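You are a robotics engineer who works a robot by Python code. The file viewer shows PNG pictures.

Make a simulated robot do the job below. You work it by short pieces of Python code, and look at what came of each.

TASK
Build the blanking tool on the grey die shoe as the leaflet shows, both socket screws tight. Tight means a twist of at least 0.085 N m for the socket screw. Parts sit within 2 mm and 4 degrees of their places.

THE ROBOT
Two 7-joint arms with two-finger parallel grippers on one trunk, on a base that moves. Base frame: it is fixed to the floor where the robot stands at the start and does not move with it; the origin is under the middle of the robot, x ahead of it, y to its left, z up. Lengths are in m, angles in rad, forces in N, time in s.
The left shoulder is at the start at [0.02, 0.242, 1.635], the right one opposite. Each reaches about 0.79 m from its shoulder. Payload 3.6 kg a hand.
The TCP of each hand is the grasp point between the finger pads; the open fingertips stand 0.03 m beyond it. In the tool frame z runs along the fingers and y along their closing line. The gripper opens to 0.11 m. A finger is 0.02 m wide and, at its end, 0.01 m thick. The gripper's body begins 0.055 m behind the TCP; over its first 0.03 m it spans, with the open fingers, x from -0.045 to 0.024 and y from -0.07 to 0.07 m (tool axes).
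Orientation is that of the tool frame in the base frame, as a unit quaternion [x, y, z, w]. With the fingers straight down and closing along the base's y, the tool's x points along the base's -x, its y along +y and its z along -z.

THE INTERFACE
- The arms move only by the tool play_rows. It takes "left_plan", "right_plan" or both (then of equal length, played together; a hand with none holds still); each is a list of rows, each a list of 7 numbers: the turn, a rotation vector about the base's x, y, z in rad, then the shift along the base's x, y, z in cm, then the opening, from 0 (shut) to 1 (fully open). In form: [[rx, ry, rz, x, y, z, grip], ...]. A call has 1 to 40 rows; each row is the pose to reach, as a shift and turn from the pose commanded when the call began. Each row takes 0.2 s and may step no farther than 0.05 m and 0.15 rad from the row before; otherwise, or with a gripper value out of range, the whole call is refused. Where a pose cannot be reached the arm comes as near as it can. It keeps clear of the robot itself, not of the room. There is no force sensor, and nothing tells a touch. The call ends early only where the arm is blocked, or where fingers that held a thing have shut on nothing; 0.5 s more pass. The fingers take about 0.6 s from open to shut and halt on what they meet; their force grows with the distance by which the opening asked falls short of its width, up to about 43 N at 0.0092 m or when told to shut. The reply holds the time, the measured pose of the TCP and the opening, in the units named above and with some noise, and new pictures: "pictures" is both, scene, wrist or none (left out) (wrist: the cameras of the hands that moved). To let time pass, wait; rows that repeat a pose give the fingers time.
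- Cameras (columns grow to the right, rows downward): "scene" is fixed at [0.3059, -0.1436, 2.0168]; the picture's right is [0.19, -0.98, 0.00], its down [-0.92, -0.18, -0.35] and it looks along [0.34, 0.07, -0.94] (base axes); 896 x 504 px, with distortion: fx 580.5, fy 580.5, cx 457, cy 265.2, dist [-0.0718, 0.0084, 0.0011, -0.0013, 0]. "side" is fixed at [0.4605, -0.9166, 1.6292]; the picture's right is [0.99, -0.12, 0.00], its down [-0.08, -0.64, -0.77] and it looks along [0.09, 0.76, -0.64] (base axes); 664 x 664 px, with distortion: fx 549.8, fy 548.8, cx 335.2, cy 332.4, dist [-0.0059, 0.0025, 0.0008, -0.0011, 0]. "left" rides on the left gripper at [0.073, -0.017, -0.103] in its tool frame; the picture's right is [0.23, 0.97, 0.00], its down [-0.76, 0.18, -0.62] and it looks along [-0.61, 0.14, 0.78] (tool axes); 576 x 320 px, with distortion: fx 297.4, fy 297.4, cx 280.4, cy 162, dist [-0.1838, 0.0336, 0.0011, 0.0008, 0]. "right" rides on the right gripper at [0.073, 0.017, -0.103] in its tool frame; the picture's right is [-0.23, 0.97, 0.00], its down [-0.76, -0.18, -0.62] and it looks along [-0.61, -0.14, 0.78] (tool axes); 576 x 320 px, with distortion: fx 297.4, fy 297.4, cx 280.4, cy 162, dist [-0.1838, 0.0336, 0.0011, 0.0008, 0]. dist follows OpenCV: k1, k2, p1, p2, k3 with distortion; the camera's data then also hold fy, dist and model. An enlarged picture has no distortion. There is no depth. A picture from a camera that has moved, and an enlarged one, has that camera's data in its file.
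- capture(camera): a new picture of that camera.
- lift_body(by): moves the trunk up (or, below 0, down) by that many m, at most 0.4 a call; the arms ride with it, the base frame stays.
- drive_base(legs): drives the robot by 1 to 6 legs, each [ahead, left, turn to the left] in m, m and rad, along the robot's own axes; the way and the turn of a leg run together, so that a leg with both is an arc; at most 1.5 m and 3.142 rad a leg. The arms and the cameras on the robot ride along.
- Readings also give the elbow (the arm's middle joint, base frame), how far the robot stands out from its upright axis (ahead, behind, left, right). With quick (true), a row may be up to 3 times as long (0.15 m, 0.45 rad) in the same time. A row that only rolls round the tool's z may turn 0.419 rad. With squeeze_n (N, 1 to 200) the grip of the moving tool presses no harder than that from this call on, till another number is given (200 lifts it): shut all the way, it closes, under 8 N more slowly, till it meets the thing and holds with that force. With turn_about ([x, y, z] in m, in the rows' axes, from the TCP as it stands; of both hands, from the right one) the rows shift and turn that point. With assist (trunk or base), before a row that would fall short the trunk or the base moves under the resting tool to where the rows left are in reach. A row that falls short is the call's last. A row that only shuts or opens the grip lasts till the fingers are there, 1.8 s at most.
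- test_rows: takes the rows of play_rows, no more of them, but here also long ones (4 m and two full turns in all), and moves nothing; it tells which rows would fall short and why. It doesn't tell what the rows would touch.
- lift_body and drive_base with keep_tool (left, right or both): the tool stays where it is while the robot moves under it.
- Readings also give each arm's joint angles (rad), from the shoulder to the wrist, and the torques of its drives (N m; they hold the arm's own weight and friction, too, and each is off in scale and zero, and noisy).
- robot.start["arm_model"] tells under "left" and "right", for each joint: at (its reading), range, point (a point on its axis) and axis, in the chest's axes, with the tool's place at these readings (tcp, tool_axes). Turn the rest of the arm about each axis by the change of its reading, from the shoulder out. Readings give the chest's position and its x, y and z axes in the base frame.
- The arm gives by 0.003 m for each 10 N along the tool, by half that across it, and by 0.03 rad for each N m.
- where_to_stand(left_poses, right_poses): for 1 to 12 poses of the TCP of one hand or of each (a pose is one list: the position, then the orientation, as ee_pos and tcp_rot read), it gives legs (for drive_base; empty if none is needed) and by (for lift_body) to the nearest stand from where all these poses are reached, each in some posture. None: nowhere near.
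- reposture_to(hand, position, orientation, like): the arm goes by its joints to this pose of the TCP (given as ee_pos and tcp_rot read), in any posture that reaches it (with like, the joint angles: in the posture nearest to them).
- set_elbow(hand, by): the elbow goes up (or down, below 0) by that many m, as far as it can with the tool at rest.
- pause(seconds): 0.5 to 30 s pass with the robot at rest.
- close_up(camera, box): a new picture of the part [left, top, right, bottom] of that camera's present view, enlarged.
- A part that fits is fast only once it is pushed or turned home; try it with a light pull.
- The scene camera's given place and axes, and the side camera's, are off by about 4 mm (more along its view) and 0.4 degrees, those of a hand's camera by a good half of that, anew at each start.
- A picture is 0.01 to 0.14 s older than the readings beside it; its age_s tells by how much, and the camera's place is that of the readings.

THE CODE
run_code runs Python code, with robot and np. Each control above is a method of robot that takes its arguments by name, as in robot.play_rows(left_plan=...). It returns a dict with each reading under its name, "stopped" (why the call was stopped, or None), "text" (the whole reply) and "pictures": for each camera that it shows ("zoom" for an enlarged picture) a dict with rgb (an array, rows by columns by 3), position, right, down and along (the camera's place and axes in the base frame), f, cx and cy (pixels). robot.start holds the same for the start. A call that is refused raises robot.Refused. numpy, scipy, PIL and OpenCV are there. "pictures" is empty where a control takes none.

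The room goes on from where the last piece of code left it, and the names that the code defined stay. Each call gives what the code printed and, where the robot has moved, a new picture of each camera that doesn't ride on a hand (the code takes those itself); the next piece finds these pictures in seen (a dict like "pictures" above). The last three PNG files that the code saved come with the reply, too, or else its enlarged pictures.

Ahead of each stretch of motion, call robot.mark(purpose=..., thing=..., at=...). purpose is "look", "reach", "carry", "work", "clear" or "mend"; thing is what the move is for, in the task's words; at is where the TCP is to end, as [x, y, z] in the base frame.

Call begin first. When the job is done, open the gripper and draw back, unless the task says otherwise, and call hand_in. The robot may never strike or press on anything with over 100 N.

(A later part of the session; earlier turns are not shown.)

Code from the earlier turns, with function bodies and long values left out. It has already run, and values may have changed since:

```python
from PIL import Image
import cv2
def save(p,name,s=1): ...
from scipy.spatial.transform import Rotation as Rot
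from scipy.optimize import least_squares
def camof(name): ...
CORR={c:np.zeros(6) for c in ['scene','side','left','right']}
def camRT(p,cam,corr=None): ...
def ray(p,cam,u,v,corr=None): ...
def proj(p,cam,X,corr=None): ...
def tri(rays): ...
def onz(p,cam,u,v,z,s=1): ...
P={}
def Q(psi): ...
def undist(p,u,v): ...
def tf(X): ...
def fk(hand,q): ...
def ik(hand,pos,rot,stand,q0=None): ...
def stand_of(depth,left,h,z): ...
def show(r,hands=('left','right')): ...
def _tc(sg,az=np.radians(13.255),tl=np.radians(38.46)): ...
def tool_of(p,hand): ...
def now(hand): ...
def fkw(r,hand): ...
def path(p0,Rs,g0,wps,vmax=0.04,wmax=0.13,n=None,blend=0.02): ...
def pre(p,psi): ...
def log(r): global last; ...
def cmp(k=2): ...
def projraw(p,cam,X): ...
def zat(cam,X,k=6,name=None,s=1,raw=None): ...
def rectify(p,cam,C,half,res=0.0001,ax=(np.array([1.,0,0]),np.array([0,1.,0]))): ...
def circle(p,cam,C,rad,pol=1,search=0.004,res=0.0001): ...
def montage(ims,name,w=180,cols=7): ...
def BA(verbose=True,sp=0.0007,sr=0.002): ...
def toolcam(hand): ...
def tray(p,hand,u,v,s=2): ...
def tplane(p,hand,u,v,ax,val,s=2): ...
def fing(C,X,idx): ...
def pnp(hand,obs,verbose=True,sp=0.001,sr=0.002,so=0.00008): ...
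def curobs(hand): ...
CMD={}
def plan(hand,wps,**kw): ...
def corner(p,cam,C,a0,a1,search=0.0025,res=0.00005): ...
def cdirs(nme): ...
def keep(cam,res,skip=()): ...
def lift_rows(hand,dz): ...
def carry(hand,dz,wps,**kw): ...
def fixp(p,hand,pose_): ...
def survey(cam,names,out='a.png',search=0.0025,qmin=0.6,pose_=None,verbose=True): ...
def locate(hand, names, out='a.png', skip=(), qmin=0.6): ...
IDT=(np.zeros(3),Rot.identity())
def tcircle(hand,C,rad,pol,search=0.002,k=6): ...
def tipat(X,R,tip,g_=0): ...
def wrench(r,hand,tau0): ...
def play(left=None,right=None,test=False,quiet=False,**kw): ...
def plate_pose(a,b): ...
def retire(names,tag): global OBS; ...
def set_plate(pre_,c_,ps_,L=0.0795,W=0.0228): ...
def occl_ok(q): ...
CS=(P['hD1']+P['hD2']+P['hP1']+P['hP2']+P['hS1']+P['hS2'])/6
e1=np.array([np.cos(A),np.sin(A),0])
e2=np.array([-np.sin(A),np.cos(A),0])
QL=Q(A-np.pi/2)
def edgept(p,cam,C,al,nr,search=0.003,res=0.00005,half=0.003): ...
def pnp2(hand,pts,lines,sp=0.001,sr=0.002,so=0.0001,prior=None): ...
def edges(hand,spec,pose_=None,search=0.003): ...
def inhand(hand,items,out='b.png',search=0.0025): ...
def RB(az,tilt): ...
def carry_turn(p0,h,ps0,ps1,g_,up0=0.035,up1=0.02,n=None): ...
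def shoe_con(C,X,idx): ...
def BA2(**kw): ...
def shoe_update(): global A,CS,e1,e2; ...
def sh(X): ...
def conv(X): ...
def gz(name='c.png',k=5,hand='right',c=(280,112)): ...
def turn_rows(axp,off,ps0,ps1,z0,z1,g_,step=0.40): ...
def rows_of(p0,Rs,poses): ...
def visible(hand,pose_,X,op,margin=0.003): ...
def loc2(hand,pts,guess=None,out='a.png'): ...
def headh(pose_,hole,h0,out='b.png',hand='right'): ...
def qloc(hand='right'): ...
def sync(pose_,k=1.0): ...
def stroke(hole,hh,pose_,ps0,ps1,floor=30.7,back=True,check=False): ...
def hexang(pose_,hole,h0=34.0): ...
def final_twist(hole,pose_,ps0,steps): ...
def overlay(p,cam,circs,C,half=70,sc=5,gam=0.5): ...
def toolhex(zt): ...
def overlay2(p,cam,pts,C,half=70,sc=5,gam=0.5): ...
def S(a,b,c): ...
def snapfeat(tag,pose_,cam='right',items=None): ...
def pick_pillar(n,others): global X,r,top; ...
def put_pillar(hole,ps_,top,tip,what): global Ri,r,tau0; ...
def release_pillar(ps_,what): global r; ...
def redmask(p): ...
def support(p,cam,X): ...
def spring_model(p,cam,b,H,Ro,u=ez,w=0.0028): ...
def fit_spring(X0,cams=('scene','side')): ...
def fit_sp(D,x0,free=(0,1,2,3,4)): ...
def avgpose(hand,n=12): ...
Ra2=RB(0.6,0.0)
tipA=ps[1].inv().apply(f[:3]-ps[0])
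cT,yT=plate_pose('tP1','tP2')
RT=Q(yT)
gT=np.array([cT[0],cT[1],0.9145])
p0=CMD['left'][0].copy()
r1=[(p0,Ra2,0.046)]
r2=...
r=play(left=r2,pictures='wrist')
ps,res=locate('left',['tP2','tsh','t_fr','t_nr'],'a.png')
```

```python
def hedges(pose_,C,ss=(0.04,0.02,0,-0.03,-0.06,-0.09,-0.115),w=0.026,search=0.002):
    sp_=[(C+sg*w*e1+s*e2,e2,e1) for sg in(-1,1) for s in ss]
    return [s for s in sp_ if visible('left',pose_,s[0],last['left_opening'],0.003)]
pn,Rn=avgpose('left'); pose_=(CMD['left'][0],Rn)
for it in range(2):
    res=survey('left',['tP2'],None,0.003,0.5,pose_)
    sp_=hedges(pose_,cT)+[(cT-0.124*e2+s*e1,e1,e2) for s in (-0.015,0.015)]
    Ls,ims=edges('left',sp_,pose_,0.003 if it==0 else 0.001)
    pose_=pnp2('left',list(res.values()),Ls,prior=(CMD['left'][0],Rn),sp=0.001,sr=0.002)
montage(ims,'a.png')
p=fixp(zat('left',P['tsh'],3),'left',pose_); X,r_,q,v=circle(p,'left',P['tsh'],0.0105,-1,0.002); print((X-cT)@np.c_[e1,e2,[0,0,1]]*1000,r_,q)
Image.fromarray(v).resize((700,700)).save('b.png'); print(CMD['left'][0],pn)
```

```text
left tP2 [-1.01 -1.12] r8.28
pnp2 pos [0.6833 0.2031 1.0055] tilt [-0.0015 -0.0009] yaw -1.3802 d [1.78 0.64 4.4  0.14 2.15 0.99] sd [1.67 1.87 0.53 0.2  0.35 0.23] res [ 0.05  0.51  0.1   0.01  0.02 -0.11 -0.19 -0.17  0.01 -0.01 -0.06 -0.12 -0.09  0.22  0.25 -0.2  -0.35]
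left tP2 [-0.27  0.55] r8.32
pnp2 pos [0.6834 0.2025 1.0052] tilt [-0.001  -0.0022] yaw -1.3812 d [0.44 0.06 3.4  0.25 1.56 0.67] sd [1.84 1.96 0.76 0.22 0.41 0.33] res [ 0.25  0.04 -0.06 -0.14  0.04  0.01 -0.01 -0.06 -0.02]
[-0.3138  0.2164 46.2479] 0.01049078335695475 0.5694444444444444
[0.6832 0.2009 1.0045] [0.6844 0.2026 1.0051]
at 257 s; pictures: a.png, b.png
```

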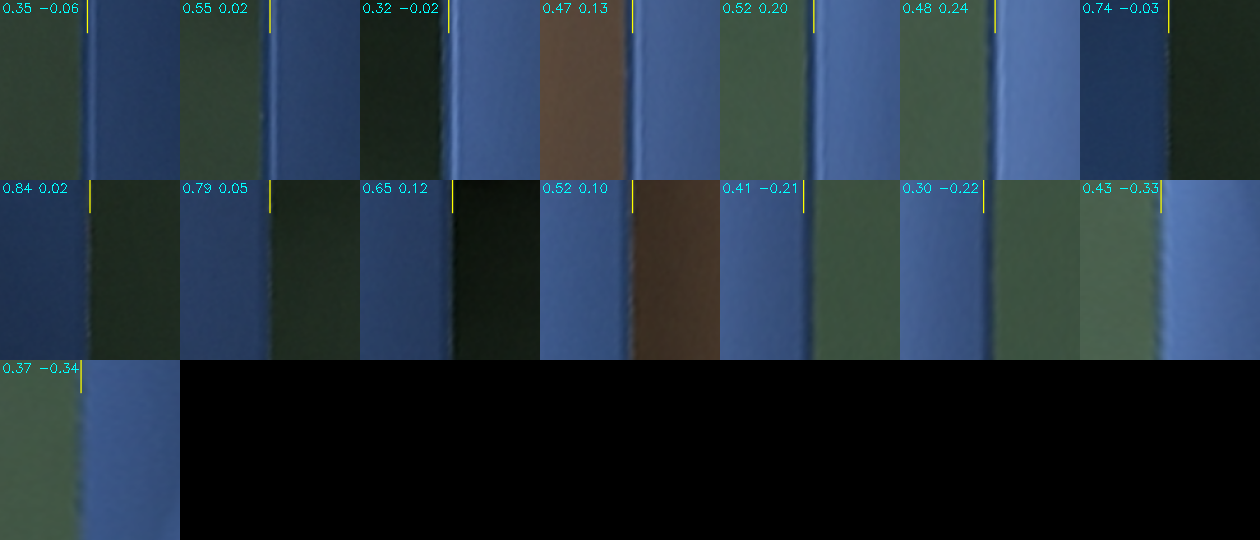

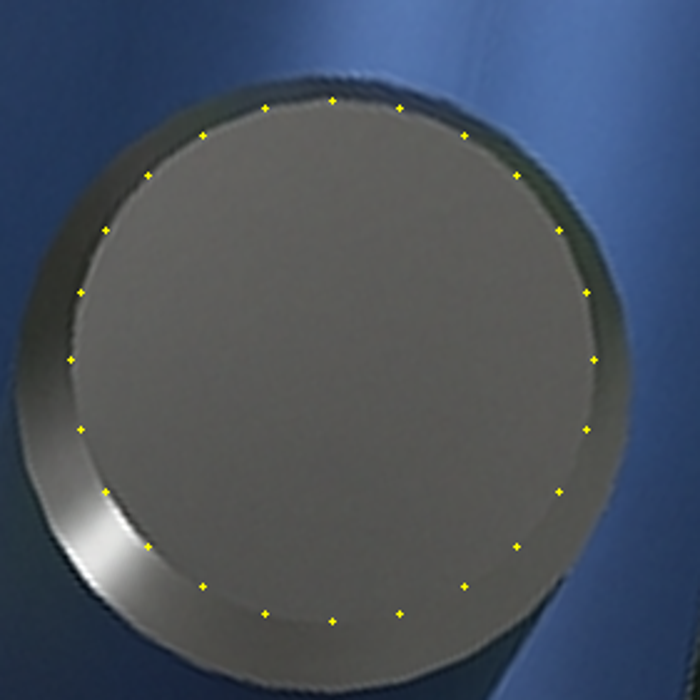

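```python
CMD['left'][:2]=[pose_[0].copy(),pose_[1]]
gT=np.array([cT[0],cT[1],0.913])
rows=plan('left',[(gT,RT,0.072)],vmax=0.024)
r=play(left=rows,pictures='wrist'); save(r['pictures']['left'],'a.png',2)
zat('side',cT,5,'c.png')
inhand('left',[('tsh',[0,0,gT[2]-0.9522],0.0105,-1)],'b.png')
```

```text
t 258.9 stopped: None
left [0.6821, 0.1993, 0.9128] [0.638, 0.77, 0.001, -0.001] open 0.0727 
   q [0.75, 1.166, -1.148, 1.77, 1.595, -1.485, -0.208] tau [9.98, 6.74, 6.07, 1.54, -0.01, -0.04, -0.16] elb [0.4689, 0.3631, 1.2039]
chest [0.2696, -0.1313, 1.3122]
tool circle [ -1.84  -2.41 -39.2 ] r 10.14 q 0.25
at 259 s; pictures: scene, side, a.png, c.png, b.png
```

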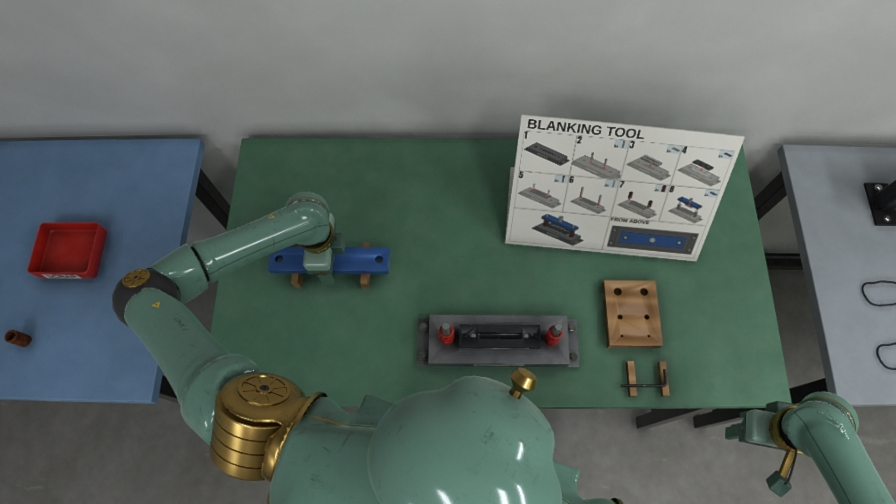

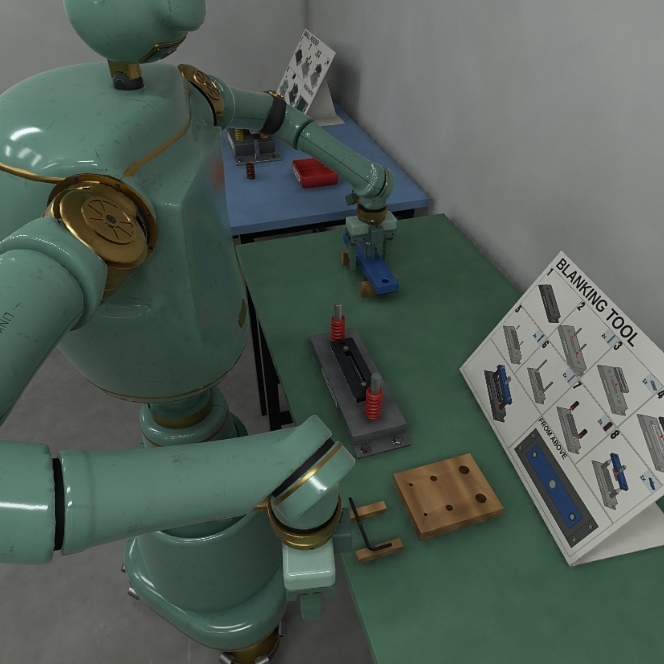

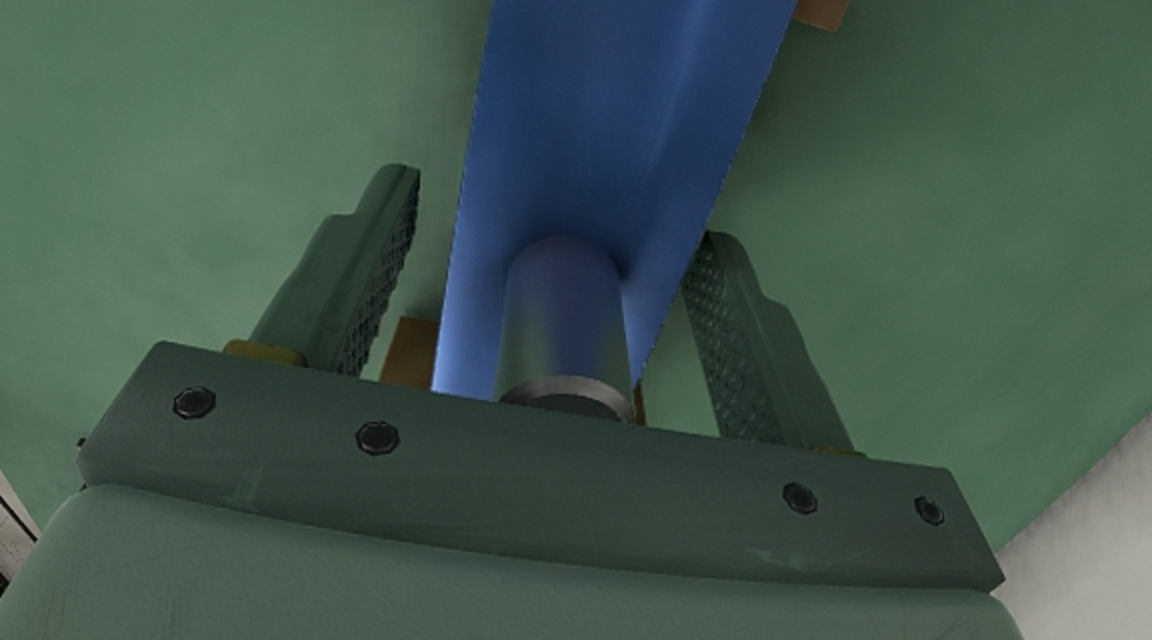

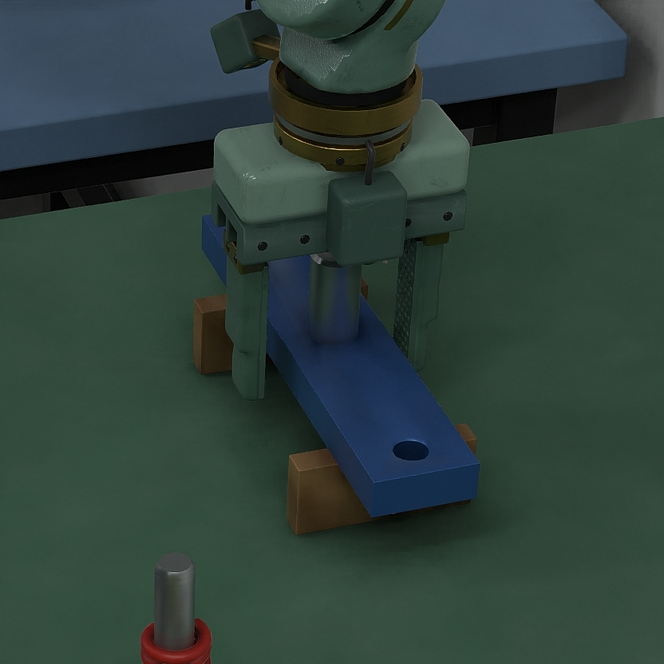

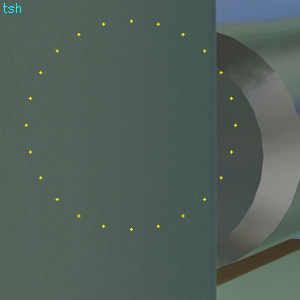

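```python
ex=np.array([1.,0,0]); ey=np.array([0,1.,0])
def holder_inhand(zt=0.007,out='b.png'):
    raw=fixp(robot.capture(camera='left')['pictures']['left'],'left',IDT); ims=[]; E=[]
    for sg in(-1,1):
        for x in (0.048,0.03,0.015,-0.005,-0.025):
            C=np.array([x,sg*0.026,zt]); p=fixp(zat('left',C,6,raw=raw),'left',IDT)
            if p is None: continue
            X,q,v=edgept(p,'left',C,ex,ey,0.0015); ims.append(('%.2f %.2f'%(q,X[1]*1000),v)); E.append((sg,x,X[1],q))
    E=np.array(E); print(np.round(E[:,2]*1000,2))
    Am=np.c_[np.ones(len(E)),E[:,1],E[:,0],E[:,0]*E[:,1]]
    s=least_squares(lambda v:(Am@v-E[:,2])/0.00005,[0,0,0.026,0],loss='cauchy',x_scale=0.001).x
    C=np.array([0.0105,s[0],zt-0.0462]); p=fixp(zat('left',C,6,raw=raw),'left',IDT)
    X,q,v=edgept(p,'left',C,ey,ex,0.0018,half=0.001); ims.append(('apex',v))
    print('y0 %.2f yaw %.4f halfw %.2f taper %.4f apex %.2f'%(s[0]*1000,s[1],s[2]*1000,s[3],(X[0]-0.0105)*1000))
    if out: montage(ims,out)
    return s,X[0]-0.0105
h0=holder_inhand(out='a.png')
tauF=np.array(last['left_joint torques'])
if abs(h0[0][0])<0.0015 and abs(h0[1])<0.0016:
    r=play(left=[(gT,RT,0.0)],squeeze_n=200)
    h1=holder_inhand()
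    survey('scene',['tP1','tP2'],None)
```

```text
[-24.69 -25.19 -25.3  -25.   -25.49  27.09  26.96  27.48  26.83  26.9 ]
y0 1.32 yaw -0.0025 halfw 26.31 taper -0.0086 apex 0.41
t 259.9 stopped: None
left [0.6818, 0.1992, 0.9126] [0.638, 0.77, 0.001, 0.0] open 0.0518 
   q [0.749, 1.168, -1.148, 1.773, 1.593, -1.484, -0.206] tau [10.01, 6.96, 5.83, 1.8, 0.17, 0.0, -0.08] elb [0.4638, 0.3648, 1.205]
chest [0.2699, -0.1311, 1.3122]
[-25.5  -25.98 -26.15 -25.75 -26.27  26.46  26.34  26.39  26.    26.31]
y0 -0.04 yaw 0.0069 halfw 26.11 taper 0.0016 apex 0.28
scene tP1 [-0.72  0.24] r8.25; tP2 [-0.8   0.12] r8.29
at 260 s; pictures: scene, side, a.png, b.png
```

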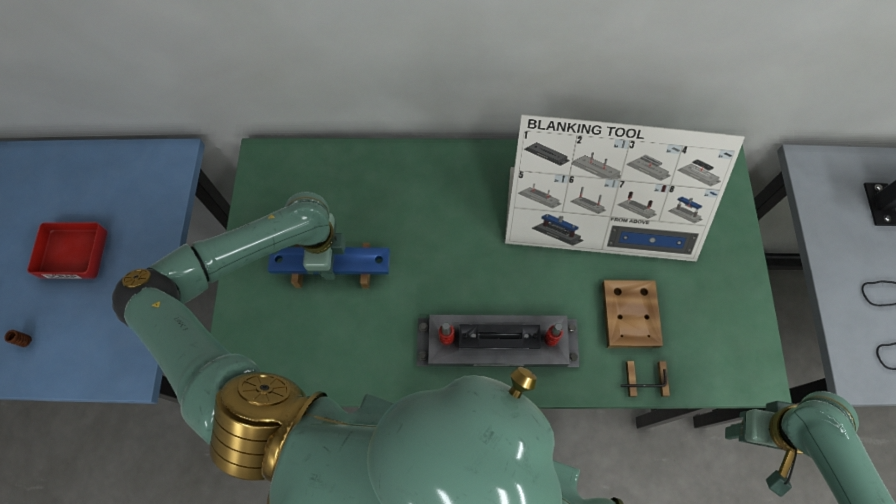

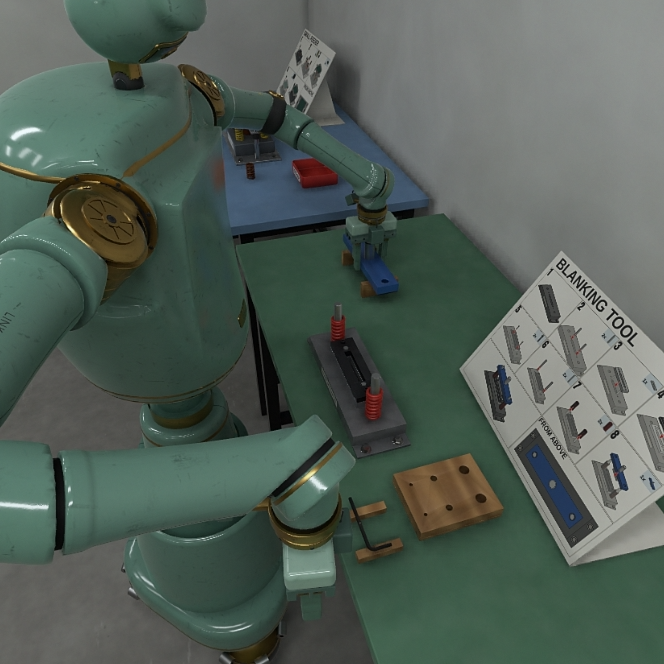

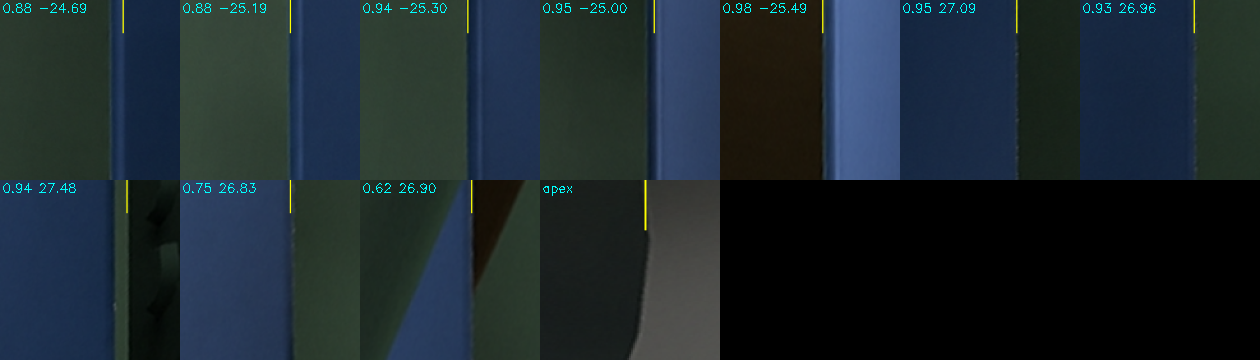

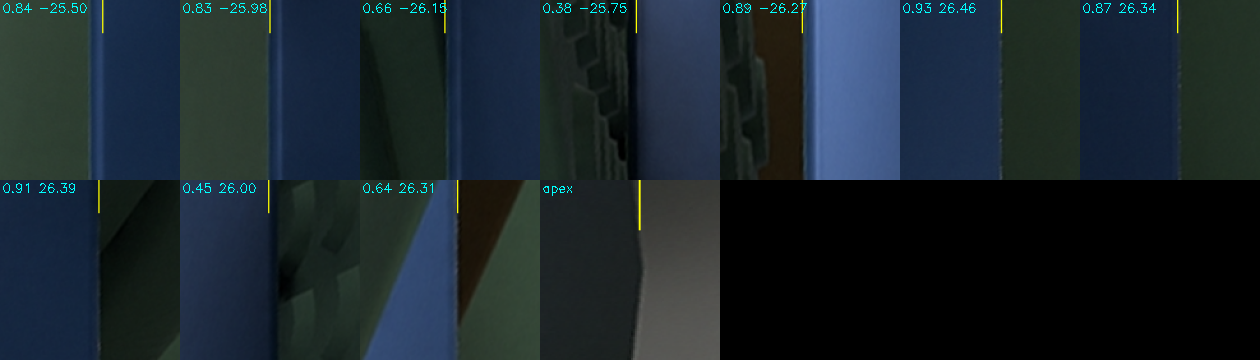

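```python
finalT=np.array([CS[0],CS[1],0.8802+0.062+0.020+0.007])
robot.mark(purpose='carry',thing='punch holder',at=finalT.tolist())
r=play(left=lift_rows('left',[0.003,0.008,0.015,0.02])); print(wrench(r,'left',tauF))
h2=holder_inhand()
zat('side',cT,5,'c.png'); print(avgpose('left')[0],CMD['left'][0])
```

```text
t 261.1 stopped: None
left [0.6846, 0.2003, 0.9321] [0.638, 0.77, 0.001, -0.001] open 0.0518 
   q [0.78, 1.194, -1.138, 1.815, 1.642, -1.536, -0.178] tau [14.52, 7.88, 9.19, 1.89, 0.13, -0.14, -0.16] elb [0.4638, 0.3663, 1.2142]
chest [0.2704, -0.1318, 1.3114]
[ 2.1  0.3 10. ]
[-26.   -26.05 -26.15 -25.74 -26.23  26.44  26.31  26.39  26.    26.31]
y0 0.10 yaw 0.0024 halfw 26.25 taper -0.0007 apex 0.27
[0.683  0.1991 0.9337] [0.6832 0.2009 0.933 ]
at 261 s; pictures: scene, side, b.png, c.png
```

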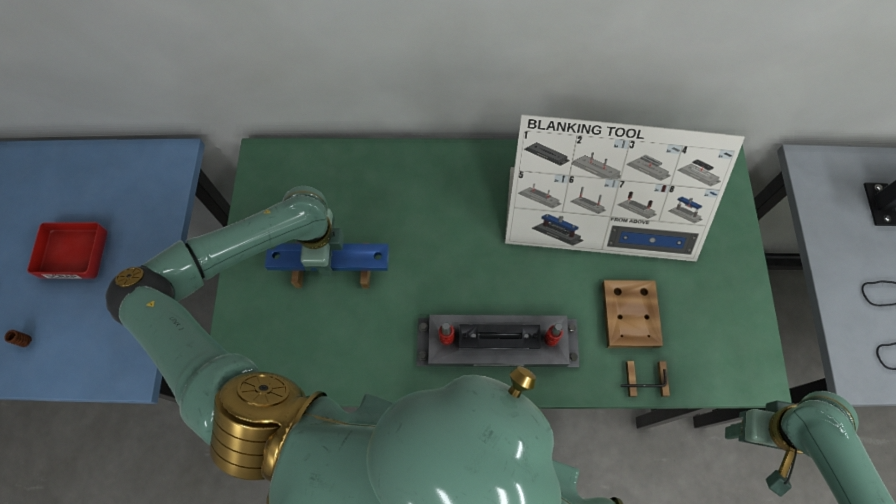

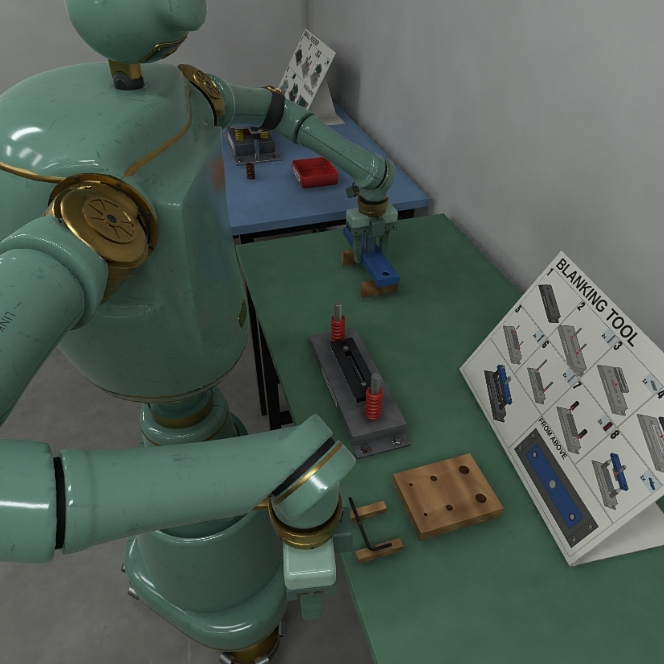

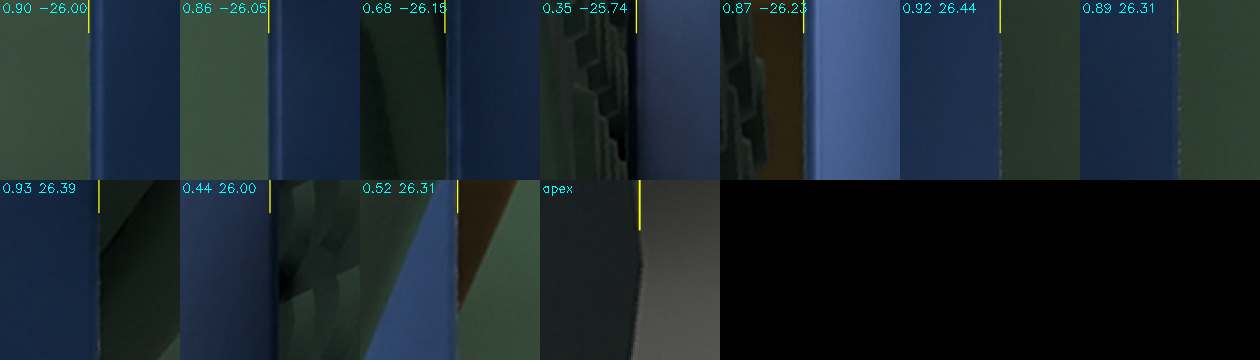

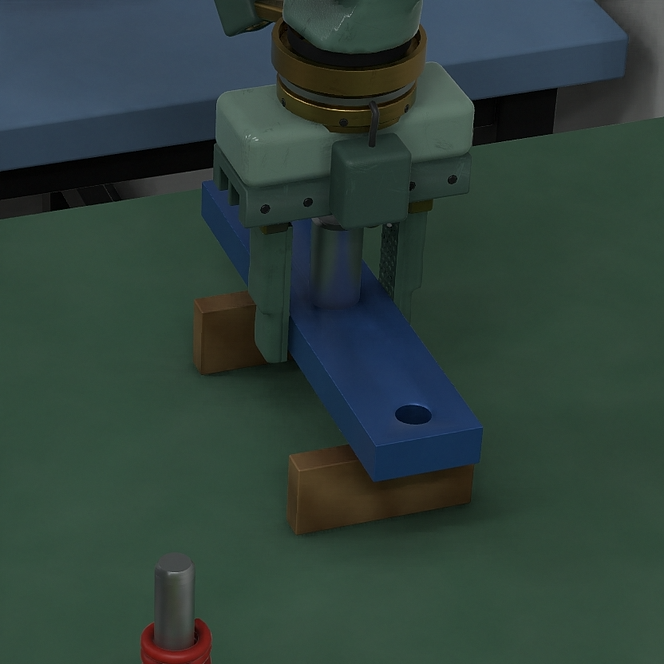

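```python
hv=np.array([CS[0]+0.0008,CS[1],1.019])
rows=plan('left',[([gT[0]-0.002,gT[1]-0.006,0.975],RT,0),([0.665,0.11,1.055],RT,0),([0.615,-0.09,1.062],QL,0),(hv+[0.004,0.012,0.022],QL,0),(hv,QL,0)],vmax=0.032,blend=0.02)
for q in rows: print(sh(q[0]))
if play(left=rows+[(finalT,QL,0)],test=True):
    r=play(left=rows,pictures='wrist'); save(r['pictures']['left'],'a.png',2)
    h3=holder_inhand(out=None)
    zat('side',CS+[0,0,0.09],4,'b.png',1.5) if False else zat('side',CS+[0,0,0.09],4,'b.png',2)
    zat('scene',CS+[0,0,0.12],5,'c.png',1)
```

```text
[159.11 348.33  64.86]
[156.74 343.42  87.93]
[150.38 327.72 111.4 ]
[142.23 306.95 132.05]
[134.08 286.18 152.69]
[125.22 264.35 170.26]
[113.58 238.32 175.79]
[100.89 210.72 176.82]
[ 88.2  183.12 177.86]
[ 75.51 155.52 178.89]
[ 62.82 127.92 179.92]
[ 50.13 100.32 180.95]
[ 37.39  73.09 179.46]
[ 24.53  46.7  172.28]
[ 11.93  21.16 162.96]
[  3.73   5.15 149.38]
[  0.79  -0.15 138.84]
every row is in reach
t 265.0 stopped: None
left [0.5922, -0.1736, 1.0178] [0.637, 0.771, 0.001, -0.002] open 0.0518 
   q [1.201, 0.257, -1.463, 1.89, 1.887, -2.091, 1.065] tau [17.6, -3.47, 9.47, 2.86, 0.12, 0.04, -0.17] elb [0.6106, 0.1155, 1.1887]
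chest [0.2702, -0.1322, 1.3121]
[-25.99 -26.04 -26.2  -25.75 -25.86  26.3   26.2   26.38  25.97  26.23]
y0 0.05 yaw 0.0018 halfw 25.97 taper 0.0040 apex 0.23
at 265 s; pictures: scene, side, a.png, b.png, c.png
```

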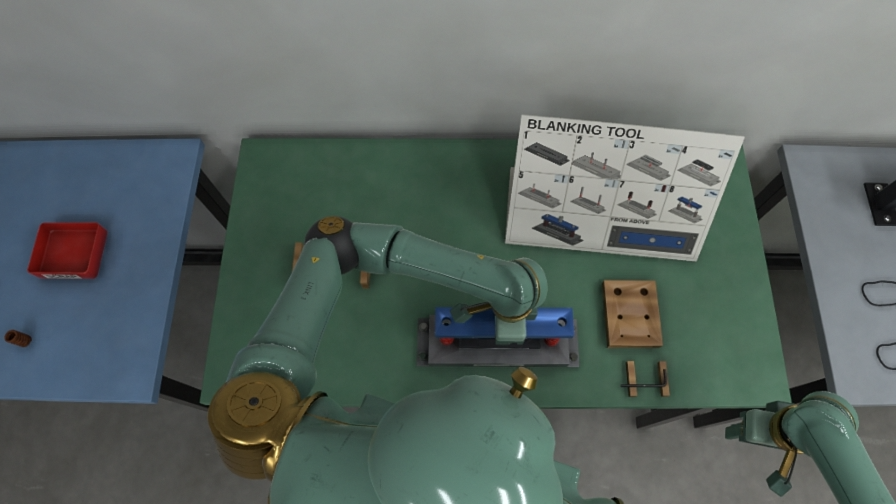

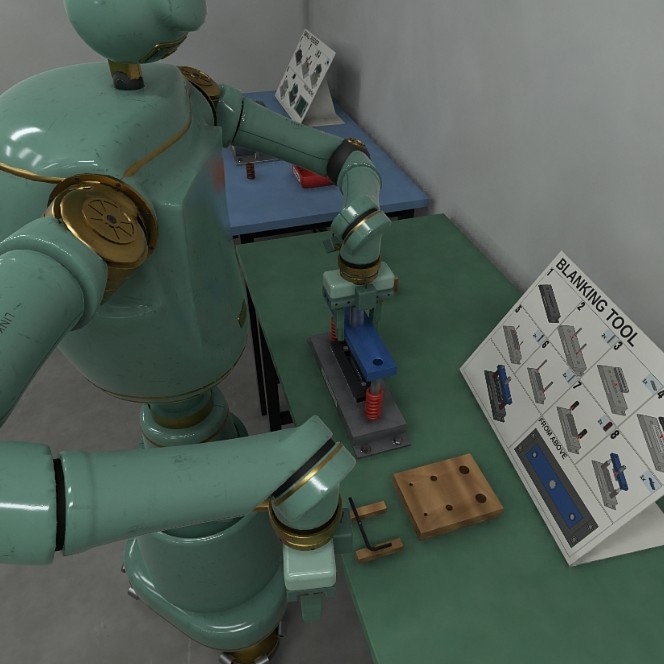

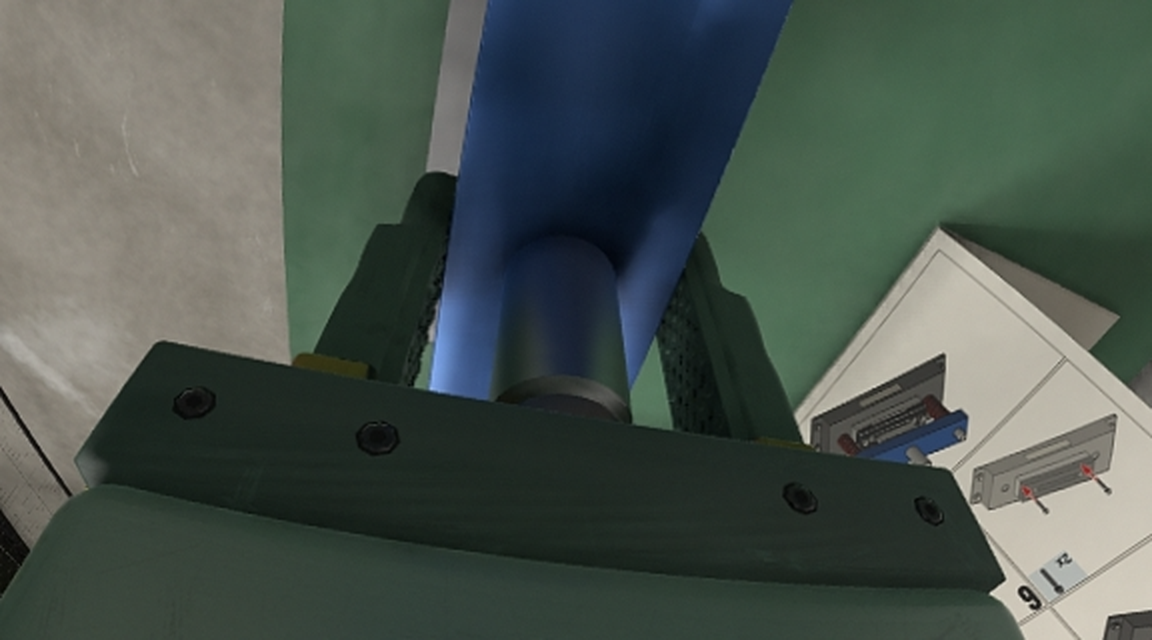

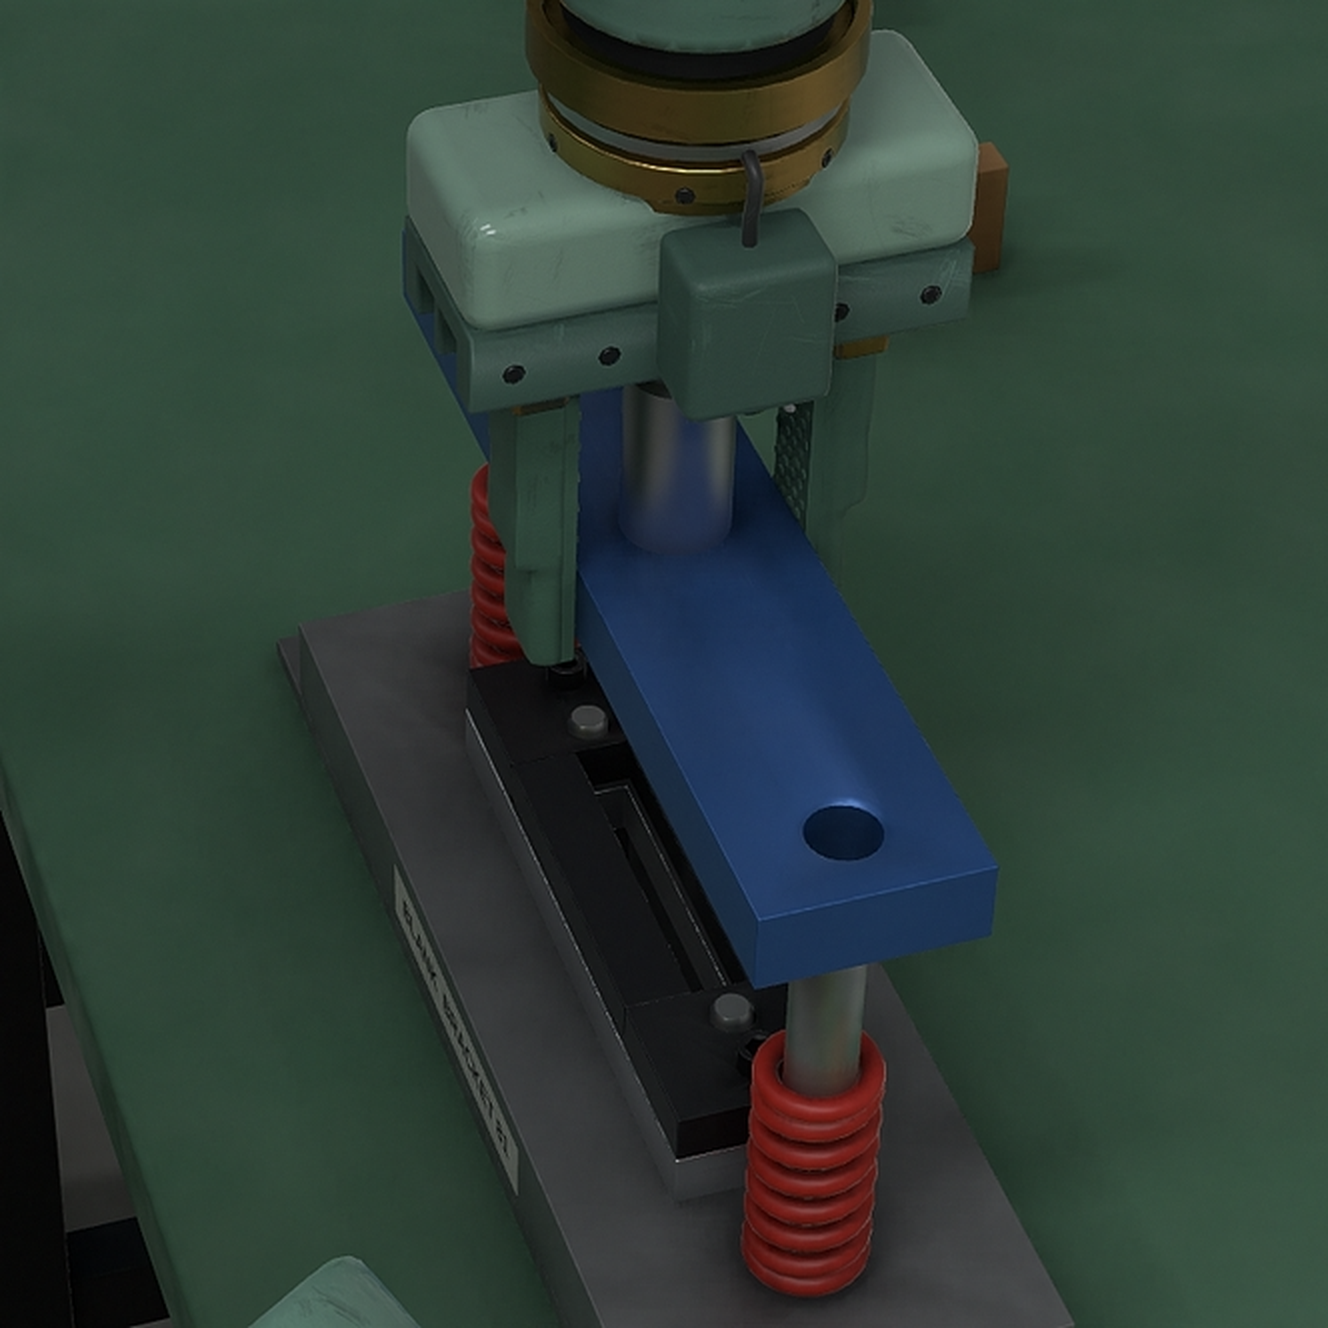

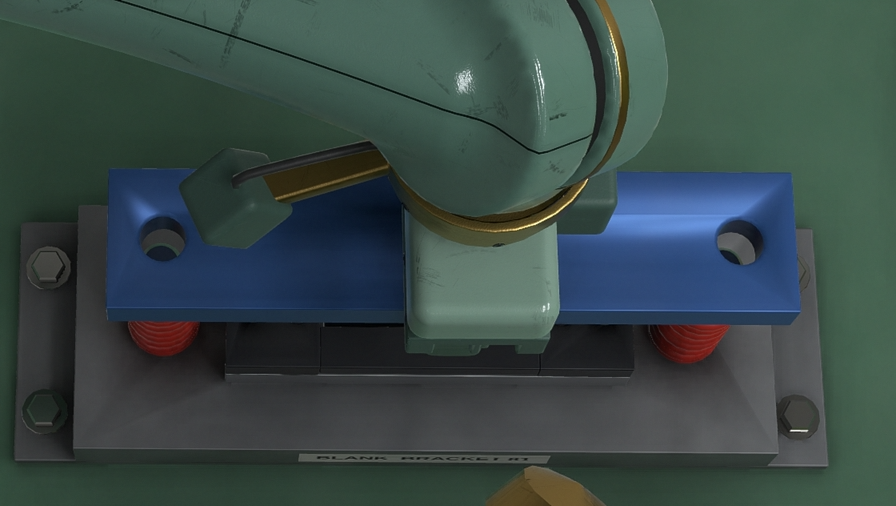

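```python
PA=P['pilA']+[0.00038,0.00035,0]; PB=P['pilB']+[0.00036,-0.00009,0]
def isect(o1,d1,o2,d2):
    t=np.linalg.lstsq(np.c_[d1,-d2],o2-o1,rcond=None)[0]; return o1+t[0]*d1,o2+t[1]*d2
def holes(z,out='a.png'):
    ims=[];O={}
    for cam,n,C in(('scene','A',PA),('scene','B',PB),('side','B',PB)):
        C=np.r_[C[:2],z]; Xs_=[]
        for _ in range(2):
            p=zat(cam,C,6); X,r_,q,v=circle(p,cam,C,0.0083,1,0.003); Xs_.append(X)
        X=np.mean(Xs_,0); ims.append(('%s %s %.2f'%(cam,n,q),v)); o=camRT(p,cam,CORR)[1]; O[cam,n]=(o,X-o); print(cam,n,((X-C)*1000).round(2),'r %.2f q %.2f'%(r_*1000,q))
    a,b=isect(*O['scene','B'],*O['side','B']); print('B',((a-PB)*1000).round(2),((b-PB)*1000).round(2))
    o,d=O['scene','A']; XA_=o+d*(a[2]-o[2])/d[2]; print('A',((XA_-PA)*1000).round(2),'dist',np.linalg.norm(XA_-a)*1000,np.linalg.norm(PA-PB)*1000)
    montage(ims,out,300); return XA_,a
HA,HB=holes(1.010)
pn,Rn=avgpose('left',20); print(pn,CMD['left'][0],(Rn*QL.inv()).as_rotvec())
# level of the plate's near long edge in the side camera
for s in (-0.12,-0.09,-0.06,-0.03,0.09,0.11):
    C=(HA+HB)/2-0.026*e1+s*e2-[0,0,0.02]; p=zat('side',C,6); X,q,v=edgept(p,'side',C,e2,e1,0.0015); print(s,round((X-C)@e1*1000,2),round(q,2))
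```

```text
scene A [ 1.07 -0.61  0.  ] r 8.34 q 0.60
scene B [ 1.95 -0.33  0.  ] r 8.69 q 0.33
side B [1.39 1.2  0.  ] r 8.31 q 0.97
B [ 1.52 -0.14 31.58] [ 1.07 -0.16 31.45]
A [ 0.69 -0.7  31.56] dist 208.01506475079387 208.41899366529324
[ 0.5907 -0.1747  1.0182] [ 0.5914 -0.1725  1.019 ] [ 0.0015  0.0008 -0.0007]
-0.12 0.56 0.74
-0.09 0.54 0.61
-0.06 0.53 0.58
-0.03 0.41 0.88
0.09 0.35 0.52
0.11 0.37 0.81
at 265 s; pictures: a.png
```

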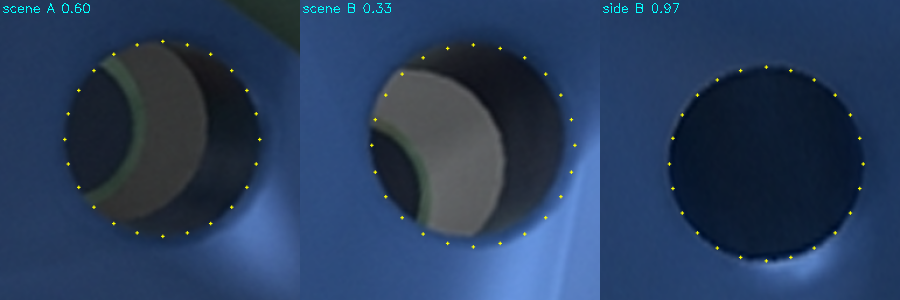

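```python
def blue(p):
    a=p['rgb'].astype(float); b=np.clip((a[...,2]-a[...,0])/(a[...,2]+a[...,0]+10)*600,0,200).astype(np.uint8); q=dict(p); q['rgb']=np.dstack([b,b,b]); return q
def holes(z,out='a.png'):
    ims=[];O={}
    for cam,n,C in(('scene','A',PA),('scene','B',PB),('side','B',PB)):
        C=np.r_[C[:2],z]; ps=[zat(cam,C,6) for _ in range(3)]; p=dict(ps[0]); p['rgb']=np.mean([x['rgb'] for x in ps],0).astype(np.uint8)
        X,r_,q,v=circle(blue(p) if cam=='scene' else p,cam,C,0.0083,1,0.003)
        im,nn=rectify(p,cam,X,0.012,0.00008); im=(255*(im/255.)**0.6).astype(np.uint8)
        for t in np.arange(0,6.28,0.26): cv2.circle(im,(int(round(nn+0.0083/0.00008*np.cos(t))),int(round(nn+0.0083/0.00008*np.sin(t)))),1,(255,255,0),-1)
        ims.append(('%s %s %.2f'%(cam,n,q),im)); o=camRT(p,cam,CORR)[1]; O[cam,n]=(o,X-o); print(cam,n,((X-C)*1000).round(2),'r %.2f q %.2f'%(r_*1000,q))
    a,b=isect(*O['scene','B'],*O['side','B']); print('B',((a-PB)*1000).round(2),((b-PB)*1000).round(2))
    o,d=O['scene','A']; XA_=o+d*(a[2]-o[2])/d[2]; print('A',((XA_-PA)*1000).round(2),'dist',np.linalg.norm(XA_-a)*1000,np.linalg.norm(PA-PB)*1000)
    montage(ims,out,400); return XA_,a
HA,HB=holes(1.0115)
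```

```text
scene A [ 0.43 -1.11  0.  ] r 8.06 q 0.36
scene B [ 0.79 -0.69  0.  ] r 8.07 q 0.64
side B [ 1.09 -0.48  0.  ] r 8.29 q 0.97
B [ 0.76 -0.68 31.74] [ 1.05 -0.66 31.82]
A [ 0.41 -1.12 31.72] dist 208.0501573667167 208.41899366529324
at 265 s; pictures: a.png
```

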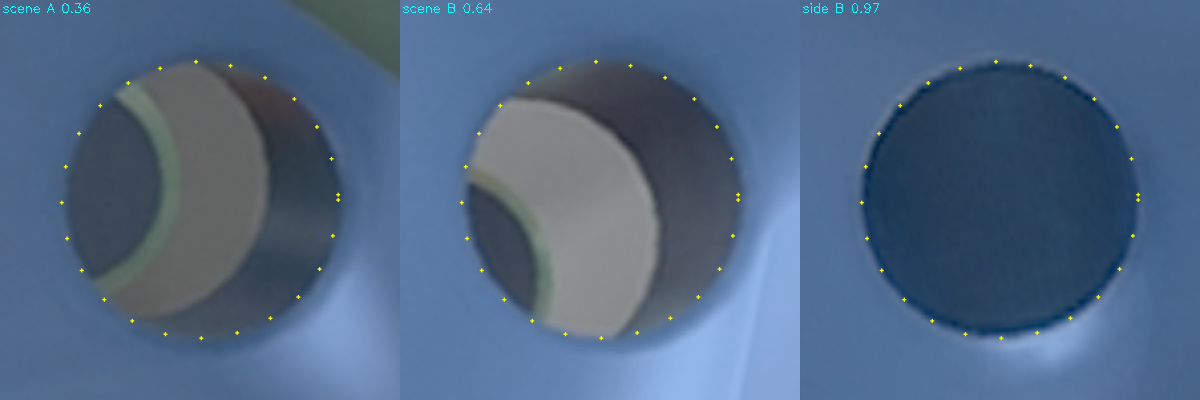

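```python
p0=CMD['left'][0].copy(); Rh=Rot.from_rotvec([0,-0.0005,-0.002])*QL; c=np.array([-0.0008,0.0007,0])
tau0=np.array(last['left_joint torques'])
rows=[(p0+c+[0,0,-d],Rh,0) for d in (0.003,0.007,0.010,0.012,0.014,0.016,0.018)]
r=play(left=rows); print(wrench(r,'left',tau0))
h4=holder_inhand(out=None)
HA,HB=holes(1.0116-0.018)
zat('side',CS+[0,0,0.09],4,'b.png',1)
```

```text
t 266.7 stopped: None
left [0.5918, -0.1748, 1.0] [0.637, 0.771, 0.001, -0.002] open 0.0518 
   q [1.159, 0.257, -1.471, 1.871, 1.829, -2.068, 1.031] tau [17.4, -3.75, 9.22, 3.2, -0.01, 0.01, -0.17] elb [0.6054, 0.1135, 1.1731]
chest [0.2702, -0.1322, 1.312]
[-0.7 -0.2 -0.1]
[-26.   -26.04 -26.19 -25.74 -26.15  26.3   26.19  26.39  25.98  26.24]
y0 -0.04 yaw 0.0039 halfw 26.06 taper 0.0018 apex 0.25
scene A [ 0.67 -0.61  0.  ] r 8.06 q 0.61
scene B [ 0.87 -0.35  0.  ] r 8.09 q 0.65
side B [1.07 1.02 0.  ] r 8.30 q 0.99
B [ 0.54 -0.2  14.87] [ 0.79 -0.19 14.94]
A [ 0.38 -0.69 14.85] dist 207.97141916187508 208.41899366529324
at 267 s; pictures: scene, side, a.png, b.png
```

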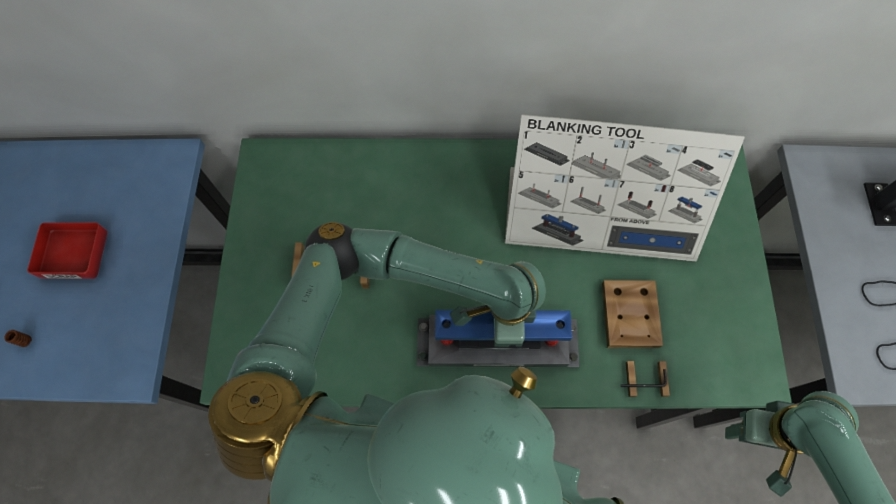

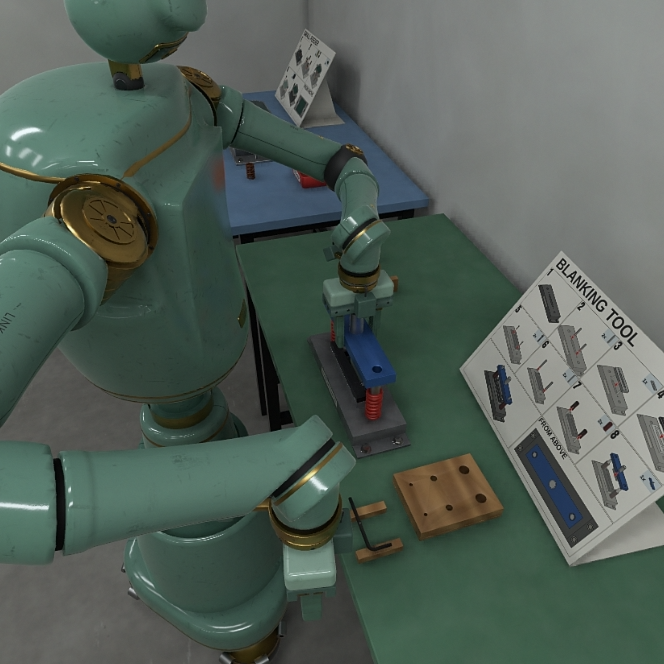

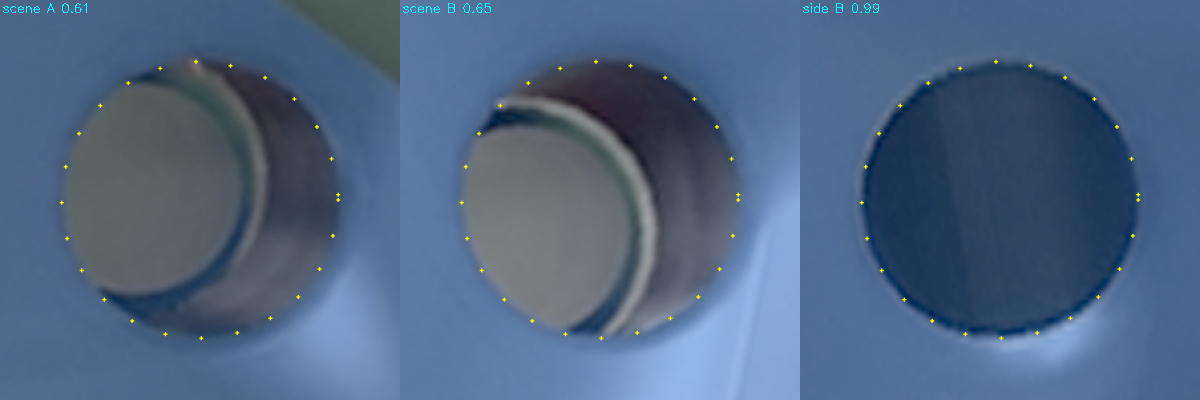

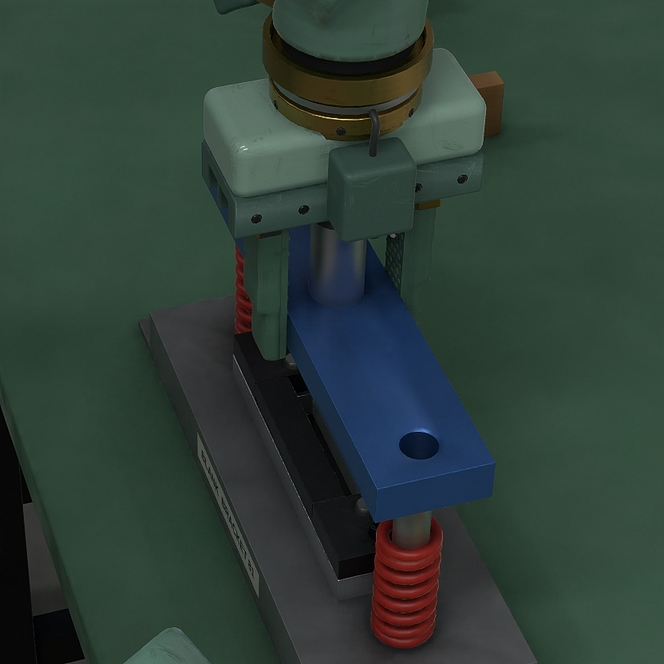

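```python
p0=CMD['left'][0].copy(); c=np.array([-0.0006,0.0003,0])
rows=[(p0+c+[0,0,-d],Rh,0) for d in (0.003,0.009,0.016,0.023,0.029,0.033,0.0355)]
r=play(left=rows); print(wrench(r,'left',tau0))
h5=holder_inhand(out=None)
HA,HB=holes(0.9615)
zat('side',CS+[0,0,0.06],4,'b.png',2)
```

```text
t 268.3 stopped: None
left [0.5908, -0.1742, 0.97] [0.637, 0.771, 0.001, -0.002] open 0.0518 
   q [1.087, 0.255, -1.484, 1.827, 1.724, -2.021, 0.967] tau [12.67, -2.08, 4.25, 2.41, 0.48, 0.1, -0.16] elb [0.5953, 0.1139, 1.1529]
chest [0.271, -0.1318, 1.3123]
[ -4.7   3.4 -11.6]
[-26.01 -26.06 -26.2  -25.74 -26.16  26.32  26.19  26.39  25.98  26.23]
y0 0.07 yaw 0.0015 halfw 26.19 taper -0.0004 apex 0.25
scene A [3.03 1.06 0.  ] r 7.95 q 0.29
scene B [ 3.84 -2.36  0.  ] r 7.67 q 0.18
side B [0.35 2.4  0.  ] r 8.75 q 0.33
B [  2.33  -1.68 -13.12] [ -0.64  -1.85 -13.95]
A [  1.72   0.71 -13.13] dist 210.8830983306517 208.41899366529324
at 268 s; pictures: scene, side, a.png, b.png
```

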